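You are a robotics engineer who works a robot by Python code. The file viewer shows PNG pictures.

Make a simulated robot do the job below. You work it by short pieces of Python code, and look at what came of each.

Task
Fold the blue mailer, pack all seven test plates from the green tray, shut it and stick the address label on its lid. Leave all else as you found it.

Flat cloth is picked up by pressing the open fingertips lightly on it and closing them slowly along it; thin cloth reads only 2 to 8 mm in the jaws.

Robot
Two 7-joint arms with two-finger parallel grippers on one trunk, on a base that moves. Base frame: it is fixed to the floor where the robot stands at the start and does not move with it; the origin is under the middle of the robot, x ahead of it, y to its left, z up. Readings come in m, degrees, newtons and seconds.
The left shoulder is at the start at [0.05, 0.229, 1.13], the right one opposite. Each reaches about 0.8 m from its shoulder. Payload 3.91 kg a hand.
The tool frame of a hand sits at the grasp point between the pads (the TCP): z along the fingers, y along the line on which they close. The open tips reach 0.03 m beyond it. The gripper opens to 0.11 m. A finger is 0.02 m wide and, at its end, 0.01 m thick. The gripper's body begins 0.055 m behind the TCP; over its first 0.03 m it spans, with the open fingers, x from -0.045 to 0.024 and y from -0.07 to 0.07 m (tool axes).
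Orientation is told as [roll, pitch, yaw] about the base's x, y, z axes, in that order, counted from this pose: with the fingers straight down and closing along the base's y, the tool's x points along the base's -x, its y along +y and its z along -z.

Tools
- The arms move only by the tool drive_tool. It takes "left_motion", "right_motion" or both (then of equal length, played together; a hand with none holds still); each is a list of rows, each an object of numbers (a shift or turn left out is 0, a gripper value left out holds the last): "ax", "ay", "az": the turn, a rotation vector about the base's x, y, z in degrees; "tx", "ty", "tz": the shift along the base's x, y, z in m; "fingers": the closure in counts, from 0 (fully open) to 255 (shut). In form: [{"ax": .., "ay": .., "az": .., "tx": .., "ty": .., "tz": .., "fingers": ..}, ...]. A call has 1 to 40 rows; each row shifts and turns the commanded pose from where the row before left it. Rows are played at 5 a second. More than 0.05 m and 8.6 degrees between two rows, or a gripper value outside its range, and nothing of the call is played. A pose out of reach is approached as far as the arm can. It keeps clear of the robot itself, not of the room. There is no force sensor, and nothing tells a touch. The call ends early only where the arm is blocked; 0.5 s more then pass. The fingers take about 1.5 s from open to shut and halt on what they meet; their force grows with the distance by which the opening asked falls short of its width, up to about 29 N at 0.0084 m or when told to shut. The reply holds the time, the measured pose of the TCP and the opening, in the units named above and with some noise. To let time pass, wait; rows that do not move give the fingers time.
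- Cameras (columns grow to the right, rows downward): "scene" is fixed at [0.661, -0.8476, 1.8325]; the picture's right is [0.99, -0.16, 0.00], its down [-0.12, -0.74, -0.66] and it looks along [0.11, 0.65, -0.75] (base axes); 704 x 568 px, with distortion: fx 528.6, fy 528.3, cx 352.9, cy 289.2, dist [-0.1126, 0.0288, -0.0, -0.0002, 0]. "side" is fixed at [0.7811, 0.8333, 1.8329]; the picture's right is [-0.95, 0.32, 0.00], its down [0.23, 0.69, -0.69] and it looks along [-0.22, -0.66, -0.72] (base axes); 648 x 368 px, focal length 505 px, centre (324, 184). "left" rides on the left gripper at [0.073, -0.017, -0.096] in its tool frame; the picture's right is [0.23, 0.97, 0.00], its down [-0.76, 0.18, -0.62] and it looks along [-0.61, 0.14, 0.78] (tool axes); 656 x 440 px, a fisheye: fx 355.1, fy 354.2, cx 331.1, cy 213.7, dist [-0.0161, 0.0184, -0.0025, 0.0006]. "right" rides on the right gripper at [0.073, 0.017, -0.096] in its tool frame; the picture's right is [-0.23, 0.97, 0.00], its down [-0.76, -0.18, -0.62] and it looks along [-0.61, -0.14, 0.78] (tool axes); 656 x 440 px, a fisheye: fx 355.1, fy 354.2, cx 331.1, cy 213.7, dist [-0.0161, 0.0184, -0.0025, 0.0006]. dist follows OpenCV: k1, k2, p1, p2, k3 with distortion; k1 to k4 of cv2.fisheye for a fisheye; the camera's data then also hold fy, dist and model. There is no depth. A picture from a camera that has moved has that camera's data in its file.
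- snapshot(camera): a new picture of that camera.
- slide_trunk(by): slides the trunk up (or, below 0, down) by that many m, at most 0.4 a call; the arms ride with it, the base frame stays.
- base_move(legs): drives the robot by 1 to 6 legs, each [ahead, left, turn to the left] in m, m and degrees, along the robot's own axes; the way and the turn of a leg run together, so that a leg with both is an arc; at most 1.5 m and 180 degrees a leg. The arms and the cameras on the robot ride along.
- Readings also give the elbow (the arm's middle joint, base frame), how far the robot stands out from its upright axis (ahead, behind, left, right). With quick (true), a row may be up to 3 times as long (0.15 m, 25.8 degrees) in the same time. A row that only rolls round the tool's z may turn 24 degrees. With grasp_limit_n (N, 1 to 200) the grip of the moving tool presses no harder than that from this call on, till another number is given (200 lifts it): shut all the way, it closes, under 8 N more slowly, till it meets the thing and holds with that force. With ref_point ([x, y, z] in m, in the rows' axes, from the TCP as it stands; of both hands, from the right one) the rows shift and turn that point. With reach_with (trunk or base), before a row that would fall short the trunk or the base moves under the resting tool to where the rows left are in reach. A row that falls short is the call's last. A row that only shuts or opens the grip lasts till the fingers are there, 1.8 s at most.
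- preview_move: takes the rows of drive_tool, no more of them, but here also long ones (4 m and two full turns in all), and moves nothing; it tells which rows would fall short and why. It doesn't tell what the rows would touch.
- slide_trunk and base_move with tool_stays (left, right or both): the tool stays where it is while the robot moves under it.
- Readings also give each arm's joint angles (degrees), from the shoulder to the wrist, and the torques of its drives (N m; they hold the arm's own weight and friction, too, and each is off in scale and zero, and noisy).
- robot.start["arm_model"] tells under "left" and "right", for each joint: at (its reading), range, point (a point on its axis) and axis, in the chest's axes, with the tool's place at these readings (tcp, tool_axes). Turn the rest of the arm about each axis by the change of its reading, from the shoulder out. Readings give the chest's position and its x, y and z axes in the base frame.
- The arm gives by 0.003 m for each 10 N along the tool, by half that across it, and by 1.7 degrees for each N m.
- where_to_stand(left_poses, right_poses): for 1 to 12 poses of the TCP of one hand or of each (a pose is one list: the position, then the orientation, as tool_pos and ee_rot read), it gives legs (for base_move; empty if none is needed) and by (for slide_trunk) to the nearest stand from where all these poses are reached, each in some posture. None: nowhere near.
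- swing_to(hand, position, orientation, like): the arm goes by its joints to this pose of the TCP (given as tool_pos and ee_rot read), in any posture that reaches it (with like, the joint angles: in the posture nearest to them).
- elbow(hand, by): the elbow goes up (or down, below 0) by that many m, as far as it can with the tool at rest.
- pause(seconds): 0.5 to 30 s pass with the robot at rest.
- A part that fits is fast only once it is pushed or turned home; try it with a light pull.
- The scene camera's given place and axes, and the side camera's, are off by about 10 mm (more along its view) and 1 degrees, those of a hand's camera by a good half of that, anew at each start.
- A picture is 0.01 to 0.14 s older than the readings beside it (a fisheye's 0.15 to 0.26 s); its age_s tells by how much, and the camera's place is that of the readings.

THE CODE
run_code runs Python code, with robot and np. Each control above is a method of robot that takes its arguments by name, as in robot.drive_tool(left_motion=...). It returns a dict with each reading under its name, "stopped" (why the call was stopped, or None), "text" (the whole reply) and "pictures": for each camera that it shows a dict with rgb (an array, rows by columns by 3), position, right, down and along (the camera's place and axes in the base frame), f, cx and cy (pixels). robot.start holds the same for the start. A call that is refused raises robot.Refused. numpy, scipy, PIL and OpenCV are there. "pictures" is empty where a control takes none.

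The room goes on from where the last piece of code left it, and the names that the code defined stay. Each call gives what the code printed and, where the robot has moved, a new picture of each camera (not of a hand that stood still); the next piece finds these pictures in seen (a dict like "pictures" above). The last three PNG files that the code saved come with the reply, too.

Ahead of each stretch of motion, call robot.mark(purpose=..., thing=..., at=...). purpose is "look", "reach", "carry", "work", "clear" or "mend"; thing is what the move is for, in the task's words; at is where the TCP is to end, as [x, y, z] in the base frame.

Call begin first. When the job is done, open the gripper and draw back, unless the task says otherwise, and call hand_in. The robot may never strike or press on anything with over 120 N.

Request:
begin()

```text
The code runs in /workdir/runs/start0.
time_s: 0.0
left_tool_pos: [0.2564, 0.5239, 1.1773]
left_ee_rot: [0.1, -0.1, 0.0]
left_finger_gap: 0.1098
left_joint angles: [34.1, 124.4, -18.2, 97.7, 121.6, -104.6, -3.8]
left_joint torques: [1.57, 10.38, 6.17, -2.02, 0.04, 0.12, 0.0]
left_elbow: [-0.0299, 0.4883, 1.2827]
right_tool_pos: [0.4069, -0.0909, 1.0865]
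right_ee_rot: [0.0, 0.0, -0.2]
right_finger_gap: 0.1099
right_joint angles: [115.0, 30.9, -93.2, 103.4, -66.9, 94.4, -107.1]
right_joint torques: [13.27, -0.4, 5.6, -2.52, 0.02, 0.05, -0.01]
right_elbow: [0.3037, -0.373, 1.2448]
trunk travel left (down, up): [-0.35, 0.153]
robot x, y, heading: [-0.0005, 0.0027, 0.1]
stands out: [0.452, 0.295, 0.595, 0.428]
chest position: [-0.0003, -0.0006, 1.1301]
chest axes: [[1.0, 0.0, 0.0], [0.0, 1.0, 0.0], [0.0, 0.0, 1.0]]
at 0 s; pictures: scene, right, left, side
```

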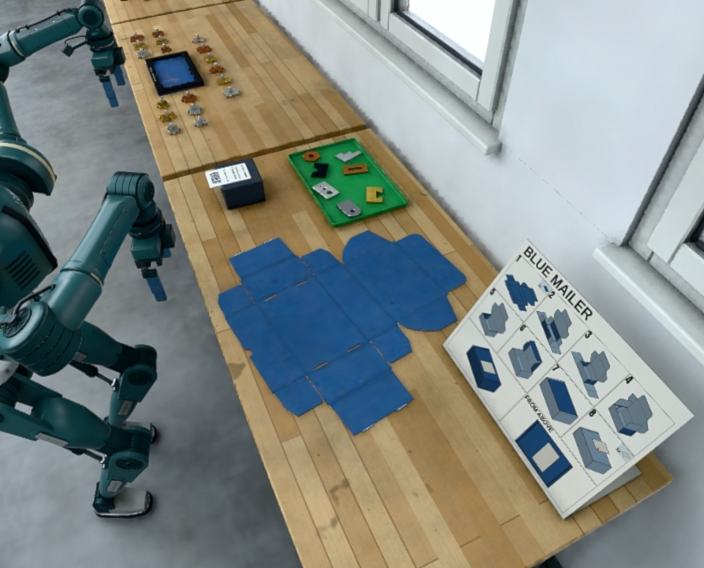

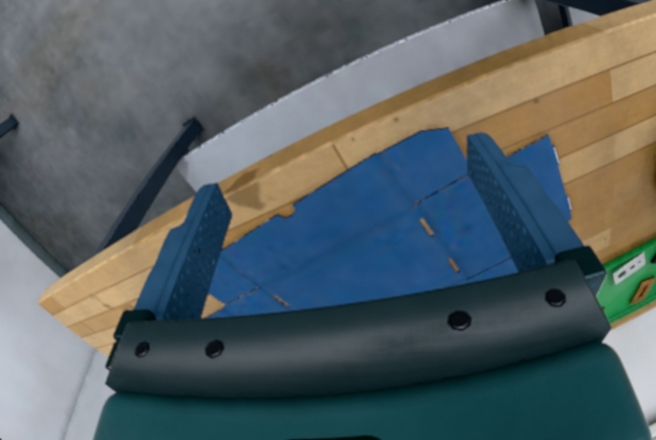

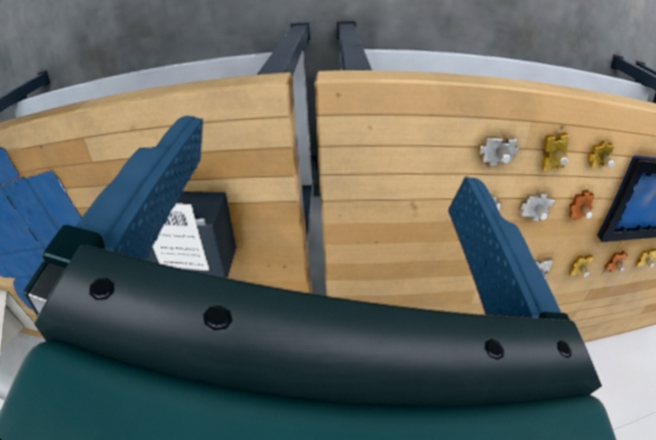

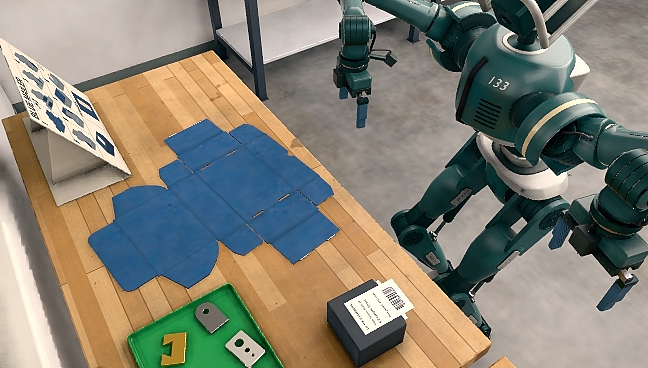

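```python
from PIL import Image
import cv2, json
print(robot.start.keys())
P=robot.start['pictures']
for k,v in P.items():
    print(k,{a:(b if a!='rgb' else b.shape) for a,b in v.items()})
print(robot.start['text'])
print(robot.start['arm_model'])
def crop(pic,x0,y0,x1,y1,s,name):
    im=Image.fromarray(pic['rgb'] if isinstance(pic,dict) else pic).crop((x0,y0,x1,y1))
    im=im.resize((int((x1-x0)*s),int((y1-y0)*s)),Image.BICUBIC); im.save(name); return im
crop(P['scene'],430,225,704,530,4,'sheet.png')
crop(P['scene'],200,210,490,450,4,'blank.png')
crop(P['side'],70,100,360,310,4,'blank2.png')
```

```text
dict_keys(['stopped', 'text', 'time_s', 'left_tool_pos', 'left_ee_rot', 'left_finger_gap', 'left_joint angles', 'left_joint torques', 'left_elbow', 'right_tool_pos', 'right_ee_rot', 'right_finger_gap', 'right_joint angles', 'right_joint torques', 'right_elbow', 'trunk travel left (down, up)', 'robot x, y, heading', 'stands out', 'chest position', 'chest axes', 'pictures', 'arm_model'])
scene {'position': array([ 0.661 , -0.8476,  1.8325]), 'right': array([ 0.987 , -0.1609,  0.    ]), 'down': array([-0.1205, -0.7392, -0.6627]), 'along': array([ 0.1066,  0.654 , -0.7489]), 'f': 528.6, 'cx': 352.9, 'cy': 289.2, 'fy': 528.3, 'dist': array([-0.1126,  0.0288, -0.    , -0.0002,  0.    ]), 'model': 'radial', 'age_s': 0.047, 'rgb': (568, 704, 3)}
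right {'position': array([ 0.3325, -0.074 ,  1.1843]), 'right': array([ 2.260e-01,  9.741e-01, -5.000e-04]), 'down': array([ 0.762 , -0.1765,  0.623 ]), 'along': array([ 0.6068, -0.1412, -0.7822]), 'f': 355.1, 'cx': 331.1, 'cy': 213.7, 'fy': 354.2, 'dist': array([-0.0161,  0.0184, -0.0025,  0.0006]), 'model': 'fisheye', 'age_s': 0.195, 'rgb': (440, 656, 3)}
left {'position': array([0.1831, 0.5067, 1.2731]), 'right': array([-2.267e-01,  9.739e-01,  4.000e-04]), 'down': array([0.7613, 0.177 , 0.6238]), 'along': array([ 0.6074,  0.1418, -0.7816]), 'f': 355.1, 'cx': 331.1, 'cy': 213.7, 'fy': 354.2, 'dist': array([-0.0161,  0.0184, -0.0025,  0.0006]), 'model': 'fisheye', 'age_s': 0.195, 'rgb': (440, 656, 3)}
side {'position': array([0.7811, 0.8333, 1.8329]), 'right': array([-0.9489,  0.3156,  0.    ]), 'down': array([ 0.2283,  0.6864, -0.6905]), 'along': array([-0.2179, -0.6552, -0.7233]), 'f': 505.3, 'cx': 324.0, 'cy': 184.0, 'age_s': 0.053, 'rgb': (368, 648, 3)}
time_s: 0.0
left_tool_pos: [0.2564, 0.5239, 1.1773]
left_ee_rot: [0.1, -0.1, 0.0]
left_finger_gap: 0.1098
left_joint angles: [34.1, 124.4, -18.2, 97.7, 121.6, -104.6, -3.8]
left_joint torques: [1.57, 10.38, 6.17, -2.02, 0.04, 0.12, 0.0]
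left_elbow: [-0.0299, 0.4883, 1.2827]
right_tool_pos: [0.4069, -0.0909, 1.0865]
right_ee_rot: [0.0, 0.0, -0.2]
right_finger_gap: 0.1099
right_joint angles: [115.0, 30.9, -93.2, 103.4, -66.9, 94.4, -107.1]
right_joint torques: [13.27, -0.4, 5.6, -2.52, 0.02, 0.05, -0.01]
right_elbow: [0.3037, -0.373, 1.2448]
trunk travel left (down, up): [-0.35, 0.153]
robot x, y, heading: [-0.0005, 0.0027, 0.1]
stands out: [0.452, 0.295, 0.595, 0.428]
chest position: [-0.0003, -0.0006, 1.1301]
chest axes: [[1.0, 0.0, 0.0], [0.0, 1.0, 0.0], [0.0, 0.0, 1.0]]
{'left': {'at': [34.1, 124.43, -18.24, 97.69, 121.57, -104.62, -3.83], 'range': [[-66.0, 170.0], [-23.0, 147.0], [-147.0, 147.0], [2.0, 144.0], [-164.0, 164.0], [-115.0, 115.0], [-172.0, 172.0]], 'point': [[0.05, 0.1646, 0.0], [0.05, 0.229, 0.0], [0.0205, 0.3057, 0.0435], [-0.0297, 0.4882, 0.1515], [0.0592, 0.5113, 0.186], [0.2561, 0.5246, 0.2376], [0.2562, 0.5246, 0.1826]], 'axis': [[0.0, -1.0, 0.0], [0.828, 0.0, 0.5607], [0.317, -0.8248, -0.4682], [0.1801, 0.537, -0.8241], [-0.9652, -0.065, -0.2533], [0.0673, -0.9977, -0.0002], [-0.0009, -0.0003, 1.0]], 'slides': [False, False, False, False, False, False, False], 'tcp': [0.2563, 0.5246, 0.0476], 'tool_axes': [[-1.0, -0.0004, -0.0009], [-0.0004, 1.0, 0.0003], [0.0009, 0.0003, -1.0]]}, 'right': {'at': [114.96, 30.87, -93.18, 103.41, -66.93, 94.43, -107.1], 'range': [[-66.0, 170.0], [-23.0, 147.0], [-147.0, 147.0], [2.0, 144.0], [-164.0, 164.0], [-115.0, 115.0], [-172.0, 172.0]], 'point': [[0.05, -0.1646, 0.0], [0.05, -0.229, 0.0], [0.1224, -0.2767, 0.0337], [0.301, -0.3709, 0.1156], [0.3466, -0.2855, 0.1308], [0.4066, -0.0911, 0.1466], [0.4066, -0.0911, 0.0916]], 'axis': [[0.0, -1.0, 0.0], [0.422, 0.0, -0.9066], [0.7782, -0.5131, 0.3622], [-0.3955, 0.0476, 0.9172], [0.294, 0.9527, 0.0774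], [-0.9555, 0.2949, -0.0002], [0.0002, 0.0, -1.0]], 'slides': [False, False, False, False, False, False, False], 'tcp': [0.4066, -0.0911, -0.0434], 'tool_axes': [[-1.0, 0.0009, -0.0002], [0.0009, 1.0, 0.0], [0.0002, 0.0, -1.0]]}}
at 0 s; pictures: sheet.png, blank.png, blank2.png
```

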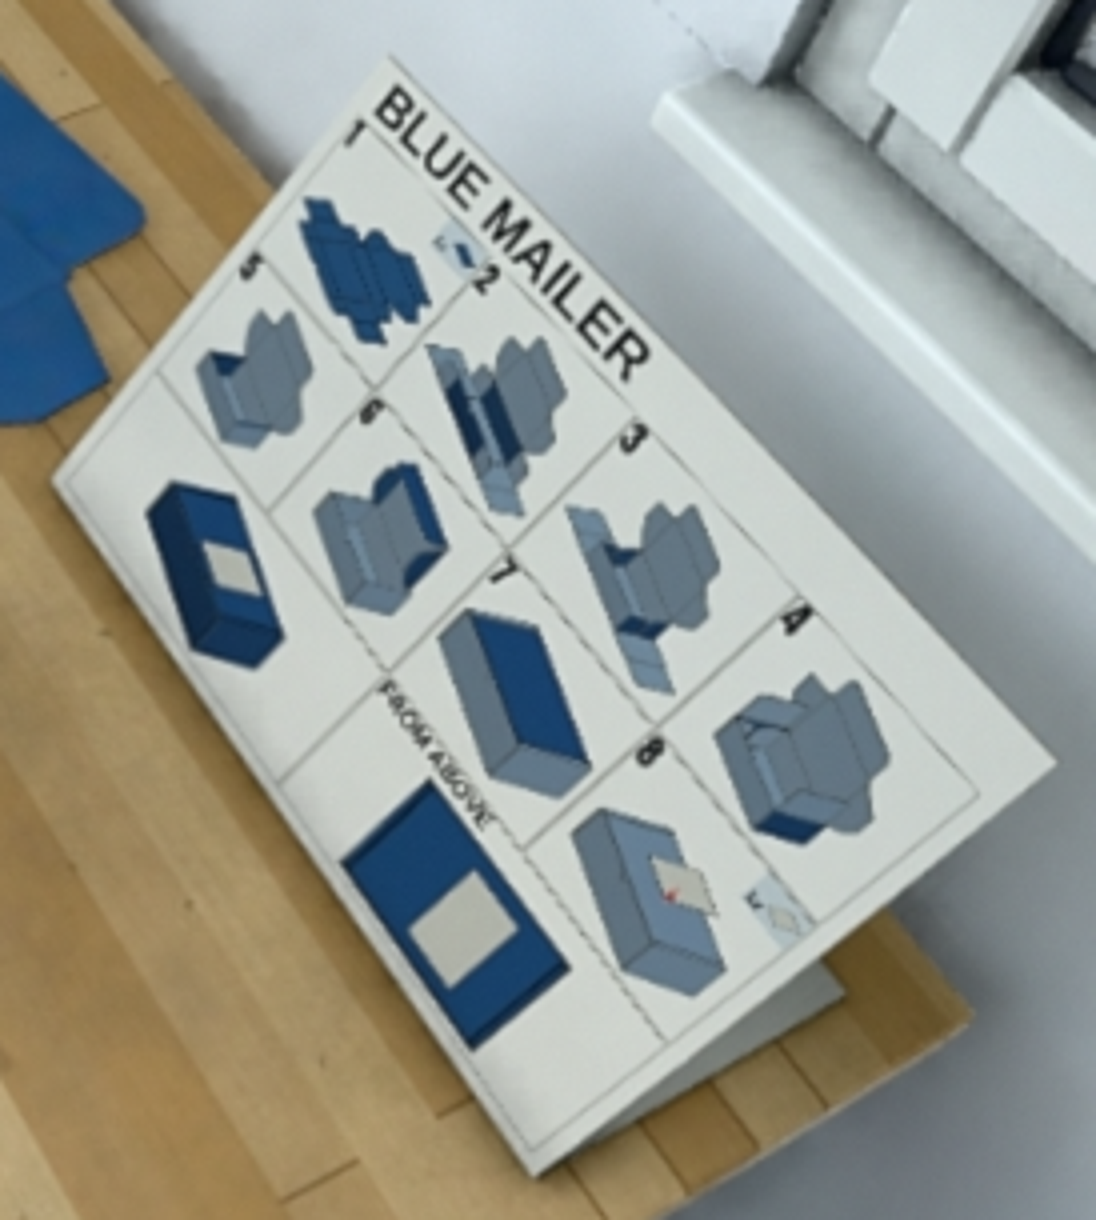

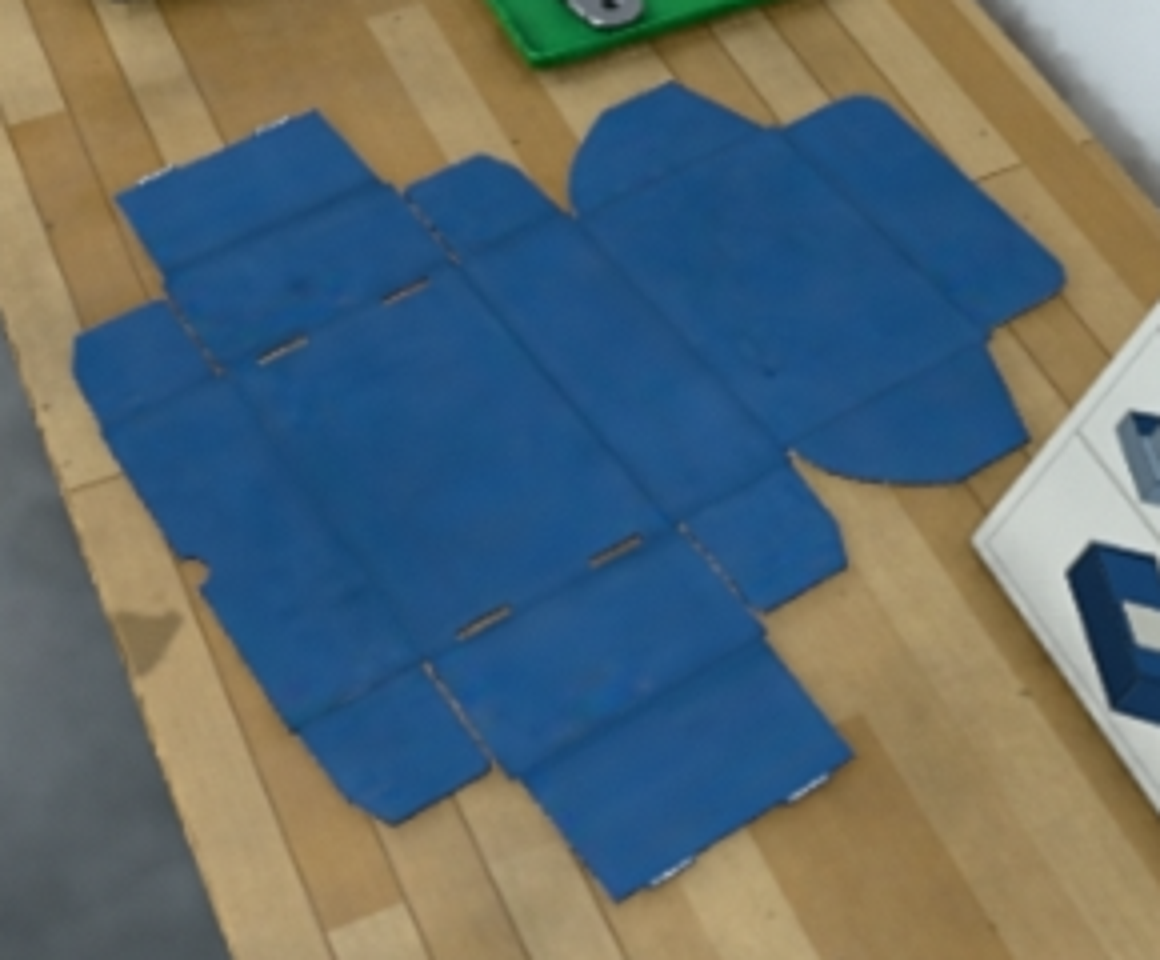

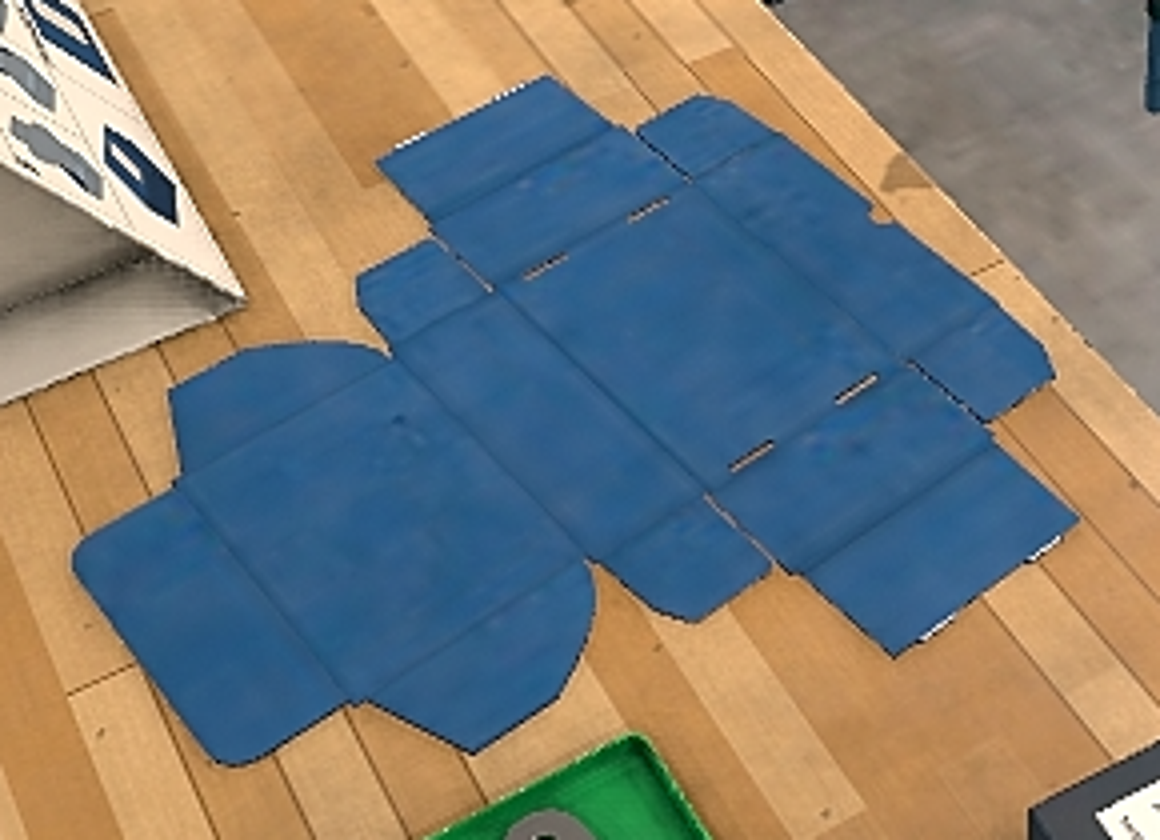

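```python
def avg(cam,n=6):
    acc=[];
    for i in range(n):
        r=robot.snapshot(camera=cam); p=r['pictures'][cam]; acc.append(p['rgb'].astype(np.float32))
    q=dict(p); q['rgb']=np.clip(np.mean(acc,0)+0.5,0,255).astype(np.uint8); return q
S0=avg('scene',8); D0=avg('side',8); R0=avg('right',4); L0=avg('left',4)
src=np.float32([[430+390/4,225+55/4],[430+1056/4,225+762/4],[430+538/4,225+1178/4],[430+52/4,225+482/4]])
W,H=1600,1200
M=cv2.getPerspectiveTransform(src,np.float32([[0,0],[W,0],[W,H],[0,H]]))
im=cv2.warpPerspective(S0['rgb'],M,(W,H),flags=cv2.INTER_LANCZOS4)
Image.fromarray(im).save('sheet.png')
print(robot.snapshot(camera='scene')['text'])
```

```text
taken
at 0 s; pictures: sheet.png
```

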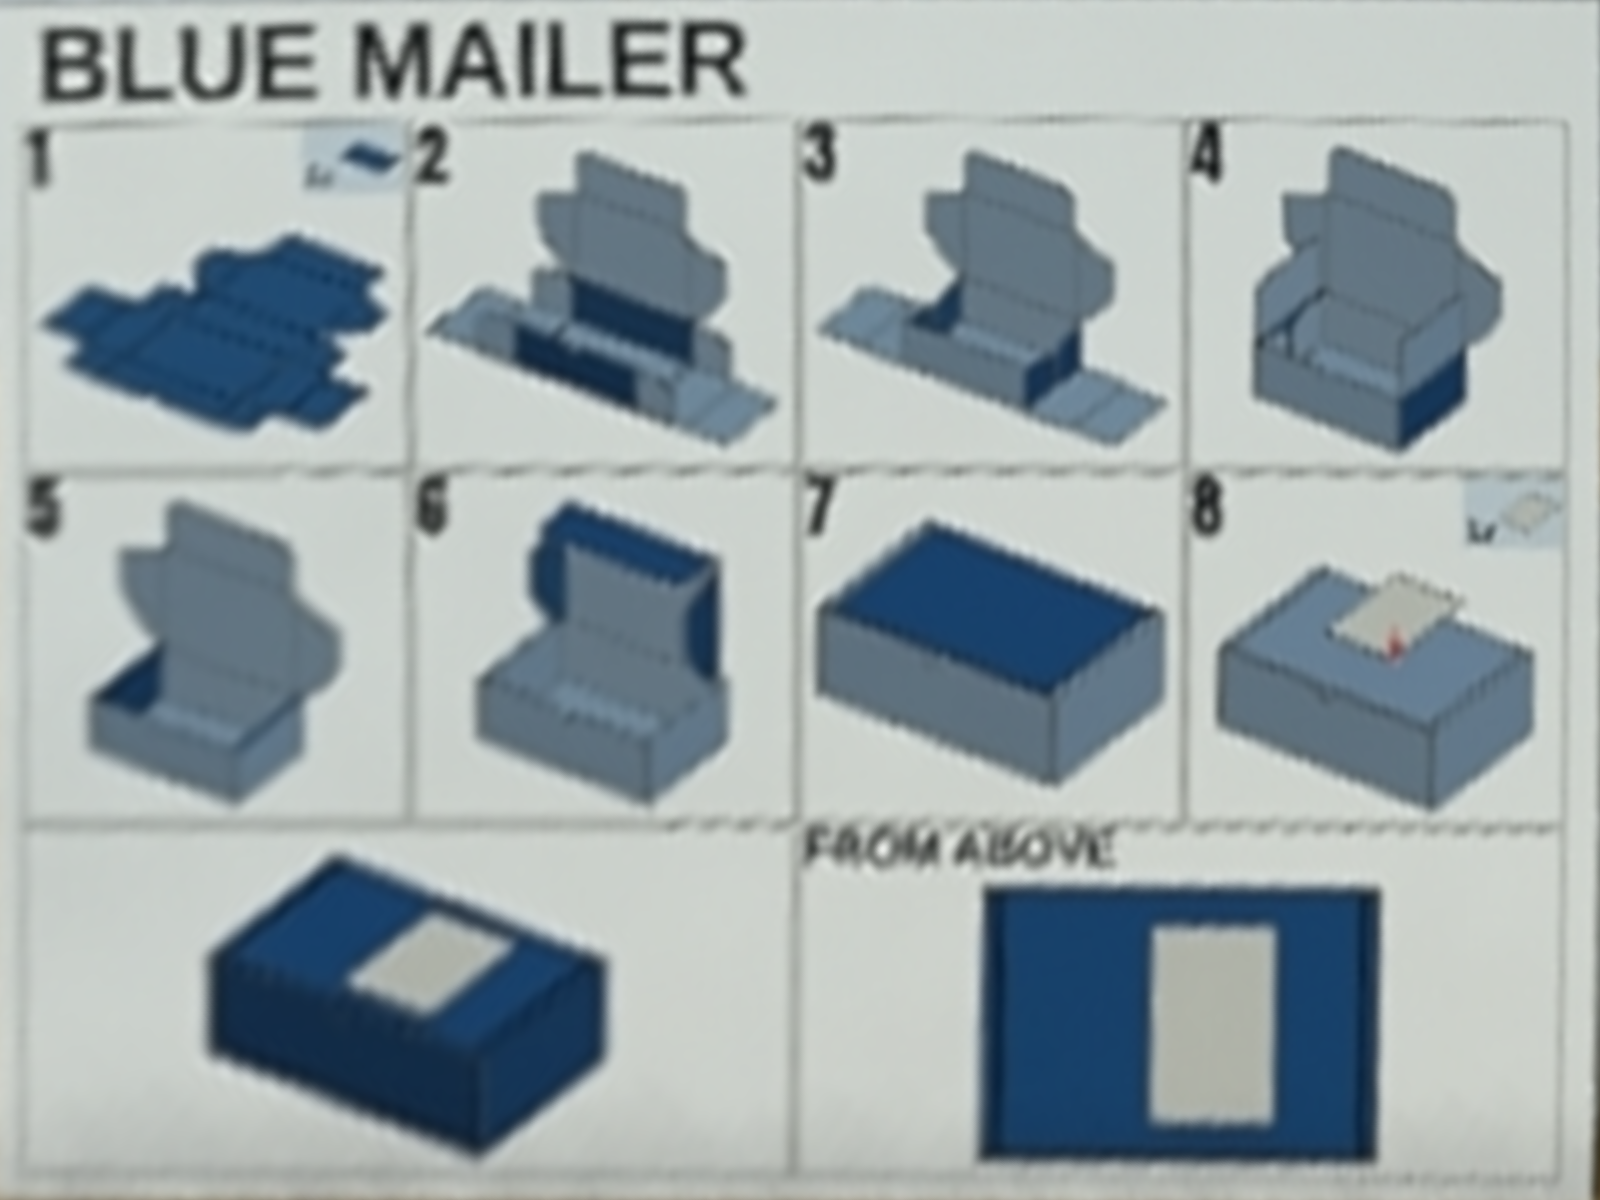

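```python
from scipy.spatial.transform import Rotation as Rot
from scipy.optimize import least_squares
def camR(p): return np.array([p['right'],p['down'],p['along']],float)
def project(p,X):
    X=np.atleast_2d(np.asarray(X,float)); c=(X-p['position'])@camR(p).T
    fx=p['f']; fy=p.get('fy',fx); m=p.get('model')
    if m=='fisheye':
        r=np.hypot(c[:,0],c[:,1]); th=np.arctan2(r,c[:,2]); k=p['dist']
        td=th*(1+k[0]*th**2+k[1]*th**4+k[2]*th**6+k[3]*th**8); s=td/np.maximum(r,1e-12)
        x=c[:,0]*s; y=c[:,1]*s
    else:
        x=c[:,0]/c[:,2]; y=c[:,1]/c[:,2]
        if m=='radial':
            k1,k2,p1,p2,k3=p['dist']; r2=x*x+y*y; f=1+k1*r2+k2*r2**2+k3*r2**3
            x,y=x*f+2*p1*x*y+p2*(r2+2*x*x), y*f+p1*(r2+2*y*y)+2*p2*x*y
    return np.stack([fx*x+p['cx'],fy*y+p['cy']],1)
def ray(p,uv):
    uv=np.atleast_2d(np.asarray(uv,float)); fx=p['f']; fy=p.get('fy',fx); m=p.get('model')
    x=(uv[:,0]-p['cx'])/fx; y=(uv[:,1]-p['cy'])/fy
    if m=='fisheye':
        td=np.hypot(x,y); th=td.copy(); k=p['dist']
        for i in range(20): th=td/(1+k[0]*th**2+k[1]*th**4+k[2]*th**6+k[3]*th**8)
        s=np.sin(th)/np.maximum(td,1e-12); d=np.stack([x*s,y*s,np.cos(th)],1)
    else:
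        if m=='radial':
            k1,k2,p1,p2,k3=p['dist']; x0,y0=x.copy(),y.copy()
            for i in range(30):
                r2=x*x+y*y; f=1+k1*r2+k2*r2**2+k3*r2**3
                x,y=(x0-2*p1*x*y-p2*(r2+2*x*x))/f,(y0-p1*(r2+2*y*y)-2*p2*x*y)/f
        d=np.stack([x,y,np.ones_like(x)],1); d/=np.linalg.norm(d,axis=1)[:,None]
    return d@camR(p)
def onz(p,uv,z):
    d=ray(p,uv); t=(z-p['position'][2])/d[:,2]; return p['position']+d*t[:,None]
def tri(obs):
    A=np.zeros((3,3)); b=np.zeros(3)
    for p,uv in obs:
        d=ray(p,uv)[0]; Q=np.eye(3)-np.outer(d,d); A+=Q; b+=Q@p['position']
    X=np.linalg.solve(A,b)
    return X,[float(np.linalg.norm(project(p,X)[0]-uv)) for p,uv in obs]
np.set_printoptions(precision=4,suppress=True,linewidth=160)
sc=lambda u,v:(200+u/4-0.5,210+v/4-0.5); sd=lambda u,v:(70+u/4-0.5,100+v/4-0.5)
pairs={'LinF':(sc(117,198),sd(1079,519)),'LinB':(sc(316,109),sd(895,657)),'RinF':(sc(619,902),sd(548,75)),'RinB':(sc(854,757),sd(376,161)),
'dustL':(sc(671,81),sd(474,753)),'dustR':(sc(1030,439),sd(169,391)),'slotLF':(sc(283,351),sd(857,389)),'slotLB':(sc(405,291),sd(752,456)),'slotRF':(sc(484,623),sd(648,210)),'slotRB':(sc(616,551),sd(546,267)),
'hingeR':(sc(790,452),sd(391,356)),'hingeL':(sc(577,217),sd(588,559))}
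for k,(a,b) in pairs.items(): print(k,*tri([(S0,a),(D0,b)]))
crop(R0,190,100,600,330,3.5,'r.png')
crop(L0,0,60,330,330,4,'l.png')
```

```text
LinF [0.5051 0.1289 0.8868] [1.3501569593327394, 1.4326057917756212]
LinB [0.6362 0.1902 0.8875] [1.479966000243567, 1.7391411604428397]
RinF [ 0.7393 -0.3923  0.8836] [0.7194636964604432, 0.4762505202924898]
RinB [ 0.8704 -0.3332  0.8846] [0.7861713228613361, 0.57680754073801]
dustL [0.8701 0.1793 0.8882] [1.1718055216721508, 1.4872730170622424]
dustR [ 1.0178 -0.1495  0.8858] [0.7486097463959904, 0.703944874886395]
slotLF [ 0.6025 -0.0149  0.8856] [1.632860758484386, 1.5308731038481178]
slotLB [0.6785 0.0201 0.8872] [1.5869615077090446, 1.5812202191044018]
slotRF [ 0.6961 -0.2223  0.8845] [1.4456008466449013, 1.127603277452406]
slotRB [ 0.7726 -0.1875  0.885 ] [1.206196026193777, 1.000483335304373]
hingeR [ 0.8807 -0.1362  0.8857] [1.032050876631499, 0.9384544442793099]
hingeL [0.7893 0.0664 0.8862] [0.966482424585128, 1.0511840515968471]
at 0 s; pictures: r.png, l.png
```

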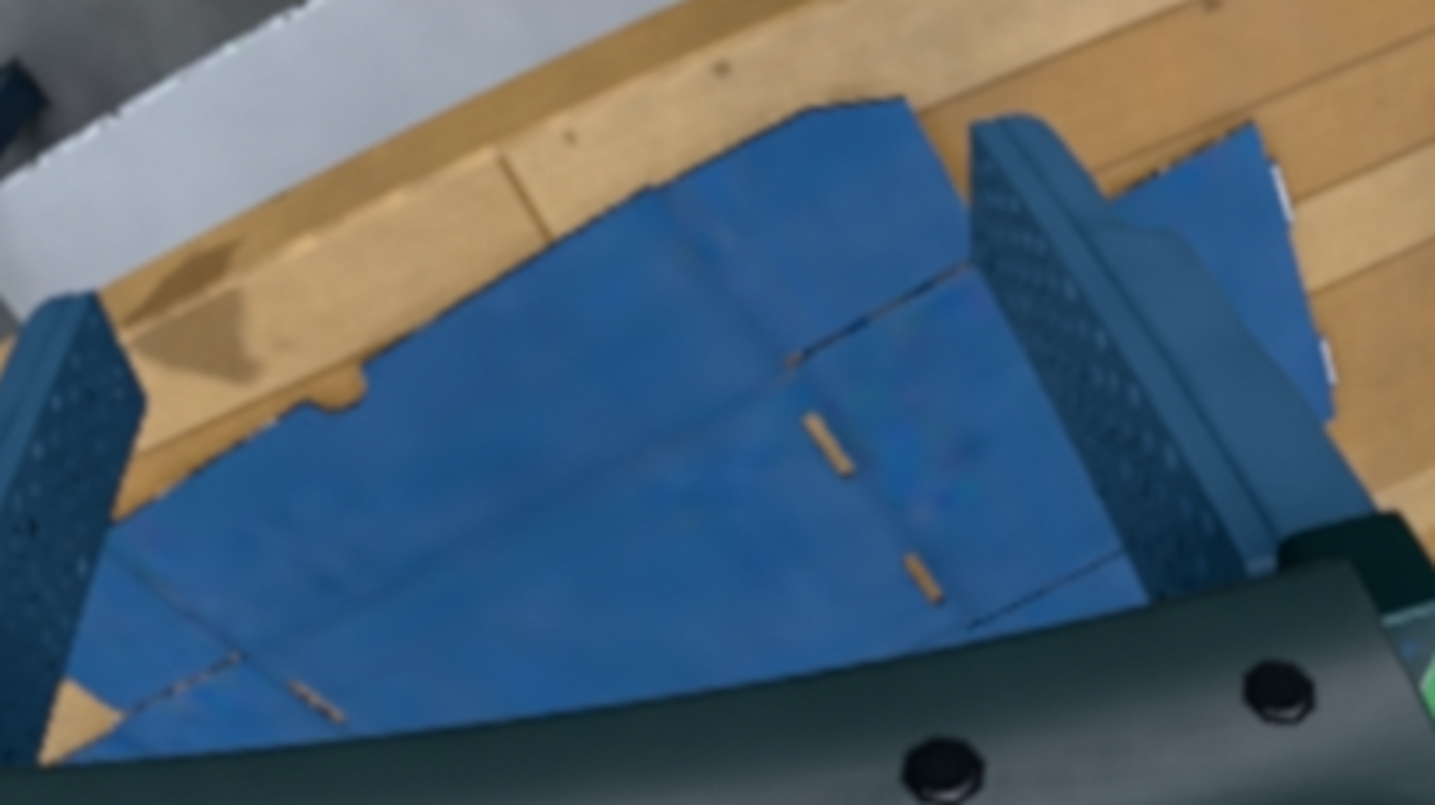

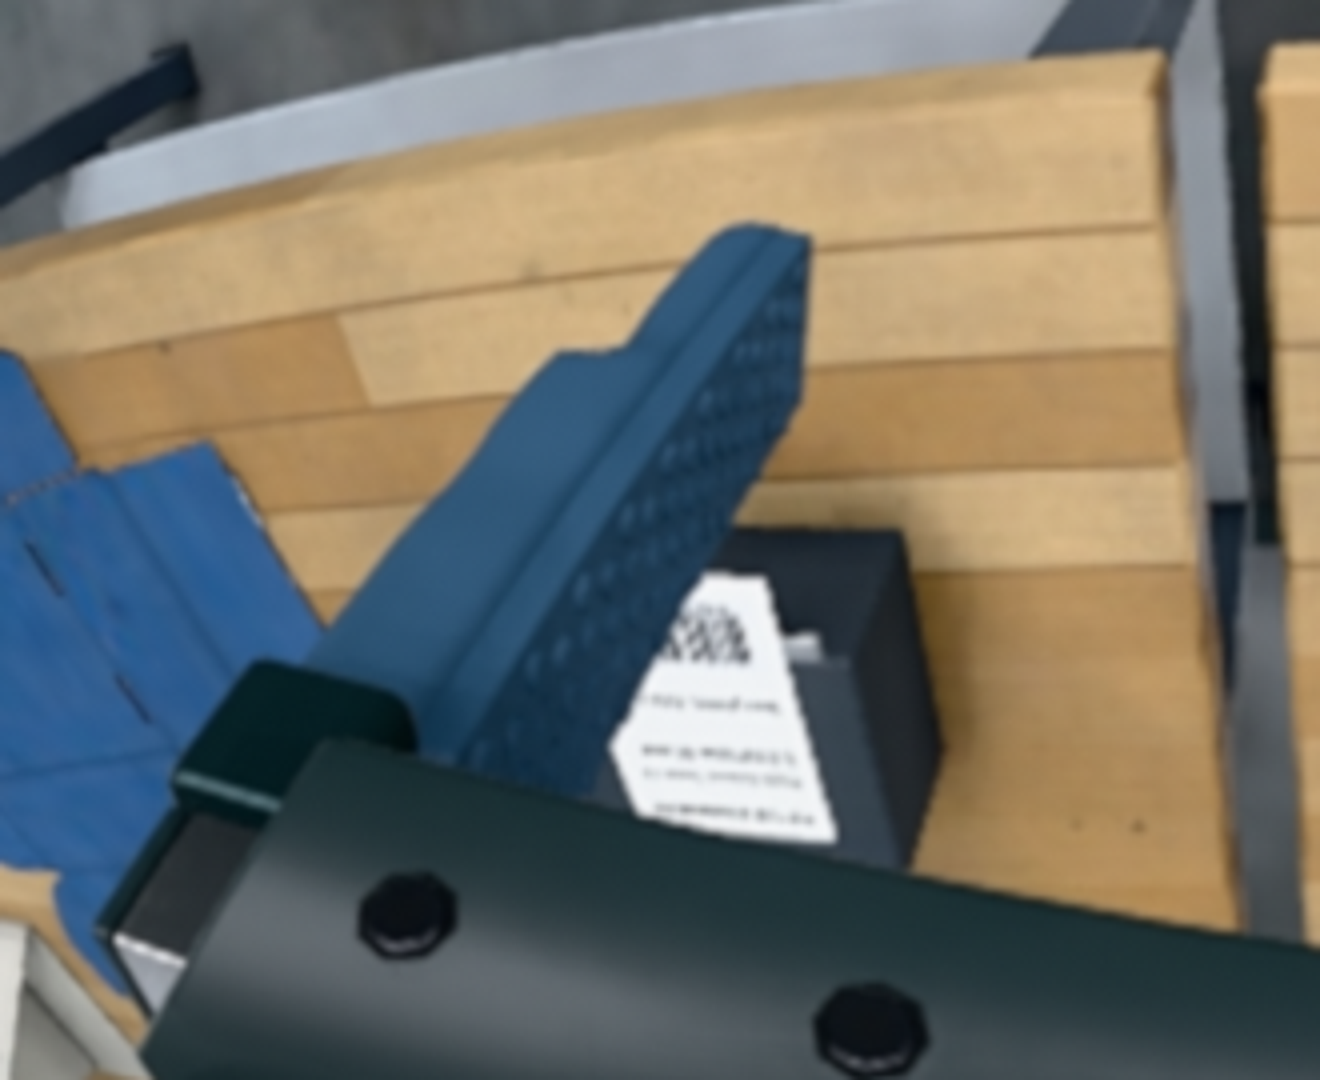

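```python
from PIL import ImageDraw
def ortho(p,z,x0,x1,y0,y1,res=0.0007,org=(0,0),ang=0,grid=0.05,name=None):
    # view: up = +x(local), left = +y(local)
    xs=np.arange(x1,x0,-res); ys=np.arange(y1,y0,-res)
    YY,XX=np.meshgrid(ys,xs); c,s=np.cos(np.radians(ang)),np.sin(np.radians(ang))
    Wp=np.stack([org[0]+c*XX-s*YY,org[1]+s*XX+c*YY,np.full_like(XX,z)],-1).reshape(-1,3)
    uv=project(p,Wp).reshape(len(xs),len(ys),2).astype(np.float32)
    im=Image.fromarray(cv2.remap(p['rgb'],uv[...,0],uv[...,1],cv2.INTER_CUBIC))
    if grid:
        d=ImageDraw.Draw(im,'RGBA')
        for g in np.arange(np.ceil(x0/grid)*grid,x1,grid):
            v=(x1-g)/res; d.line([(0,v),(len(ys),v)],fill=(255,255,255,60)); d.text((2,v),f'{g:.2f}',fill=(255,255,0,255))
        for g in np.arange(np.ceil(y0/grid)*grid,y1,grid):
            u=(y1-g)/res; d.line([(u,0),(u,len(xs))],fill=(255,255,255,60)); d.text((u,2),f'{g:.2f}',fill=(255,255,0,255))
    if name: im.save(name)
    return im
ortho(S0,0.885,0.35,1.3,-0.85,0.75,res=0.001,name='o1.png')
ortho(D0,0.885,0.35,1.3,-0.85,0.75,res=0.001,name='o2.png')
ortho(R0,0.885,0.35,1.3,-0.85,0.75,res=0.001,name='o3.png')
```

```text
at 0 s; pictures: o1.png, o2.png, o3.png
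```

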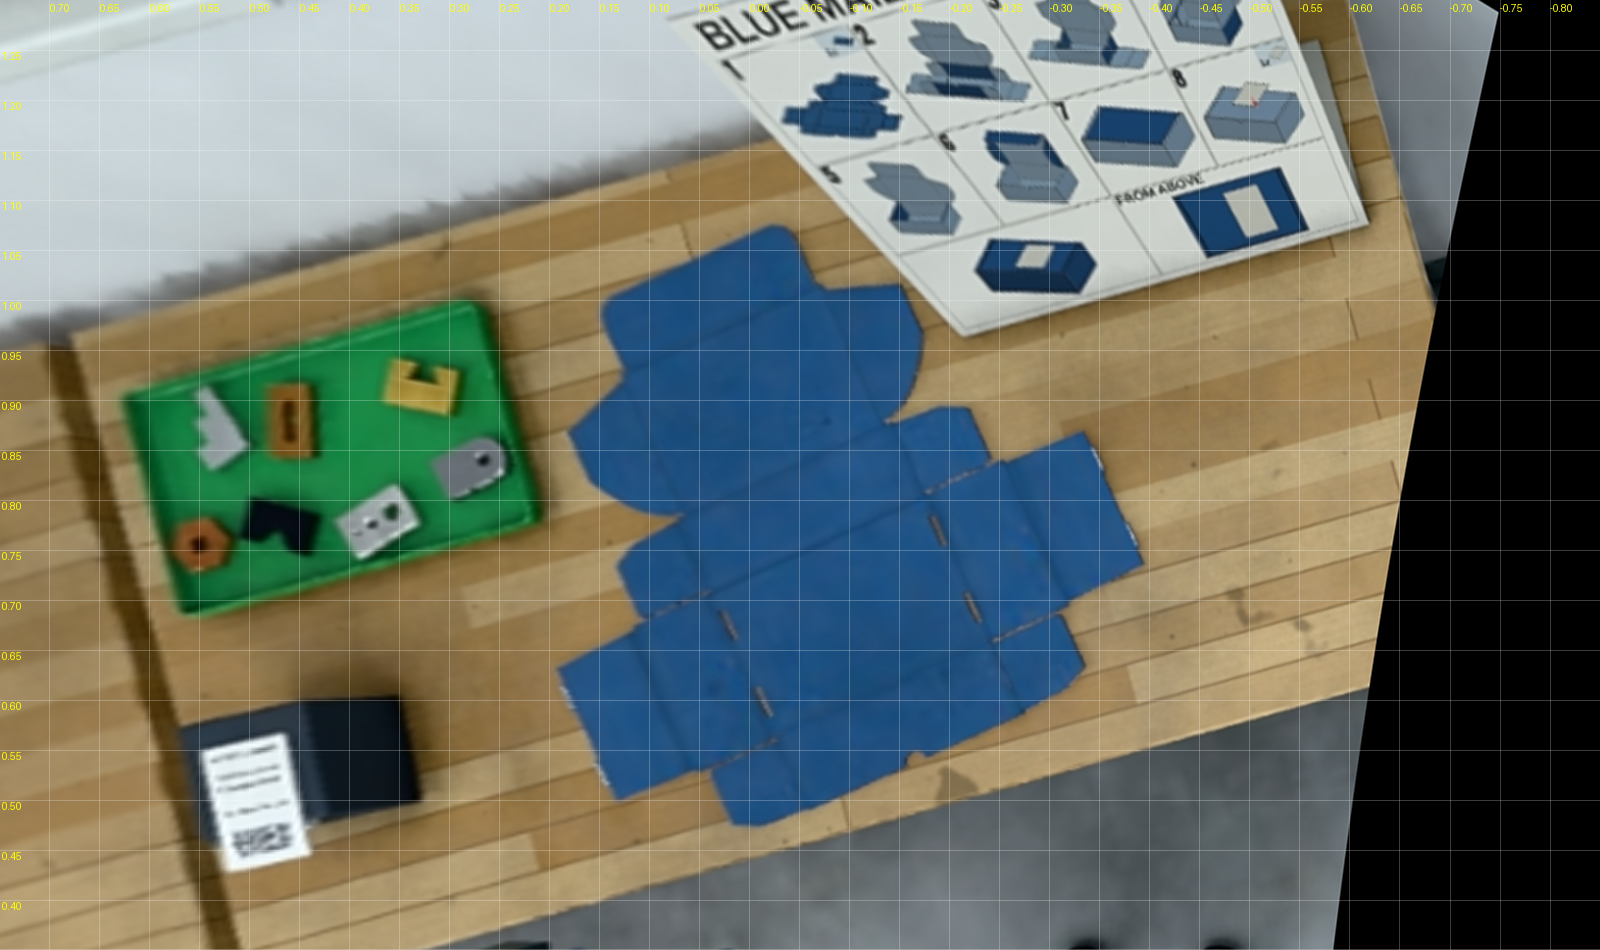

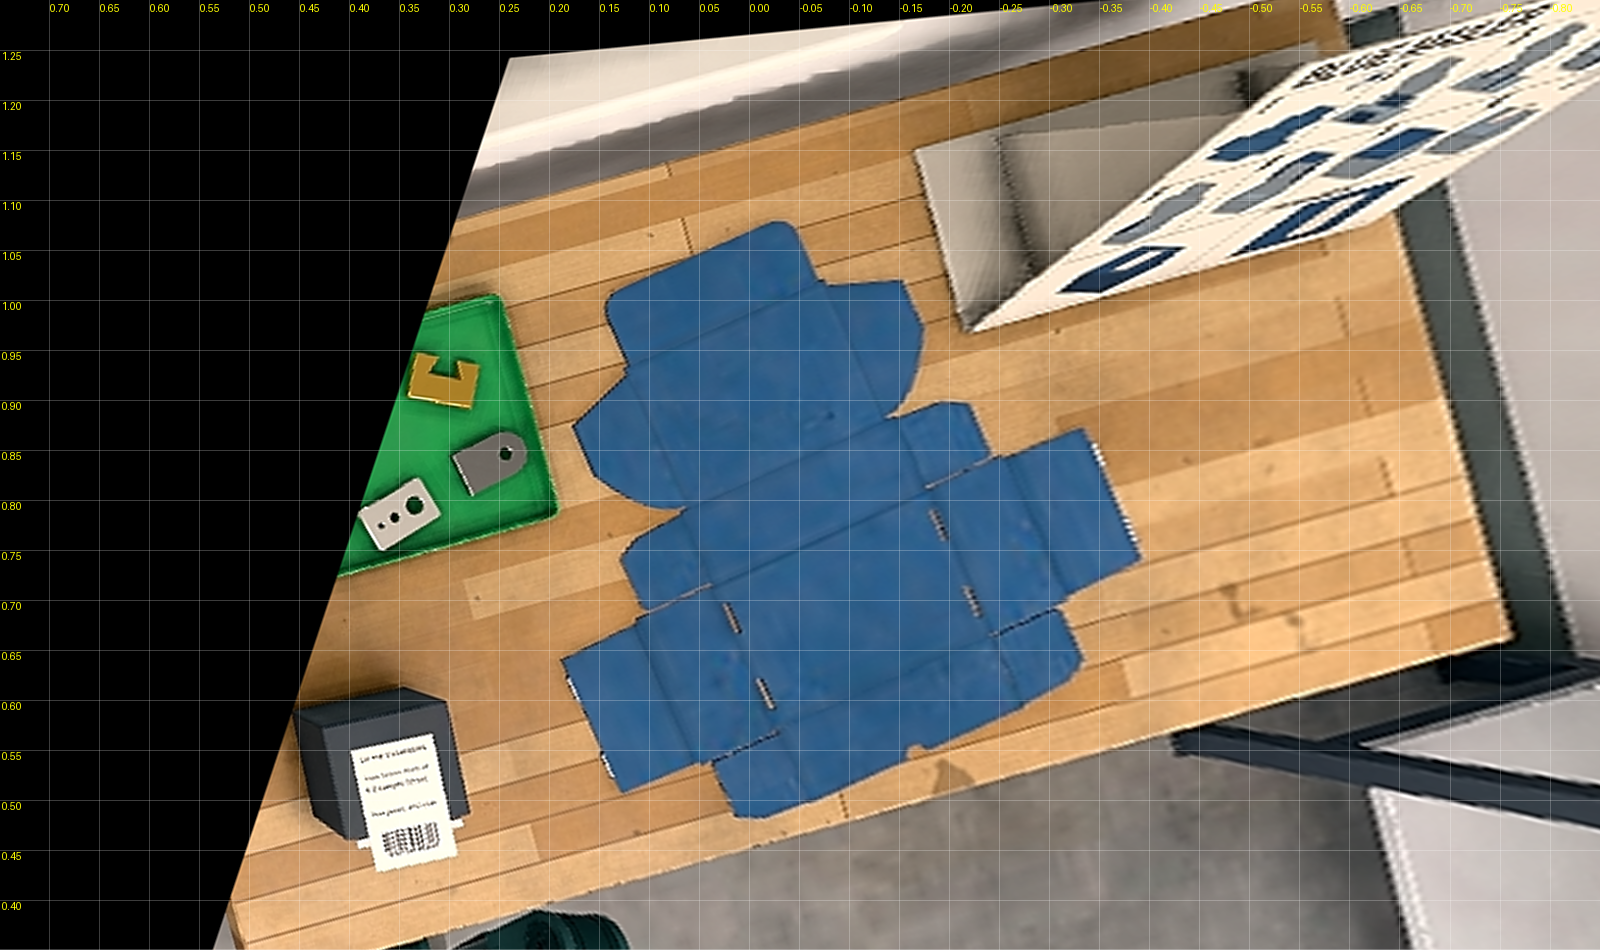

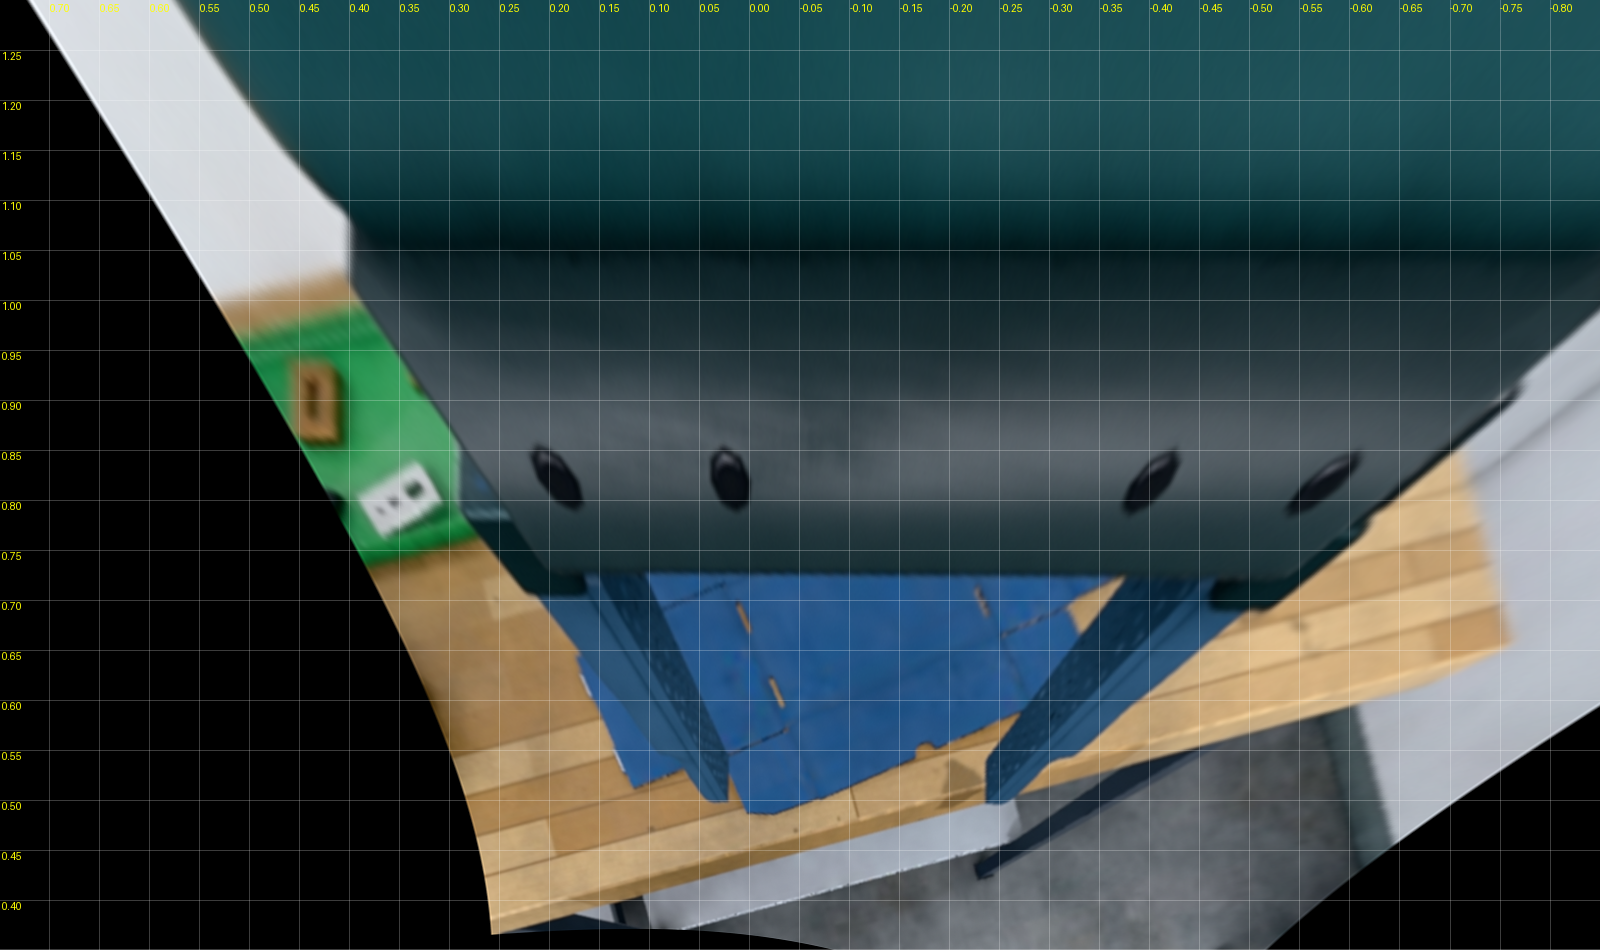

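```python
org=(0.6874,-0.1012); ang=24.4
def enh(im):
    a=np.asarray(im).astype(np.float32); g=cv2.GaussianBlur(a,(0,0),12); return Image.fromarray(np.clip(a+2.0*(a-g),0,255).astype(np.uint8))
for p,n in ((S0,'o1.png'),(D0,'o2.png')):
    enh(ortho(p,0.886,-0.2,0.42,-0.33,0.33,res=0.0005,org=org,ang=ang,grid=0.02)).save(n)
```

```text
at 0 s; pictures: o1.png, o2.png
```

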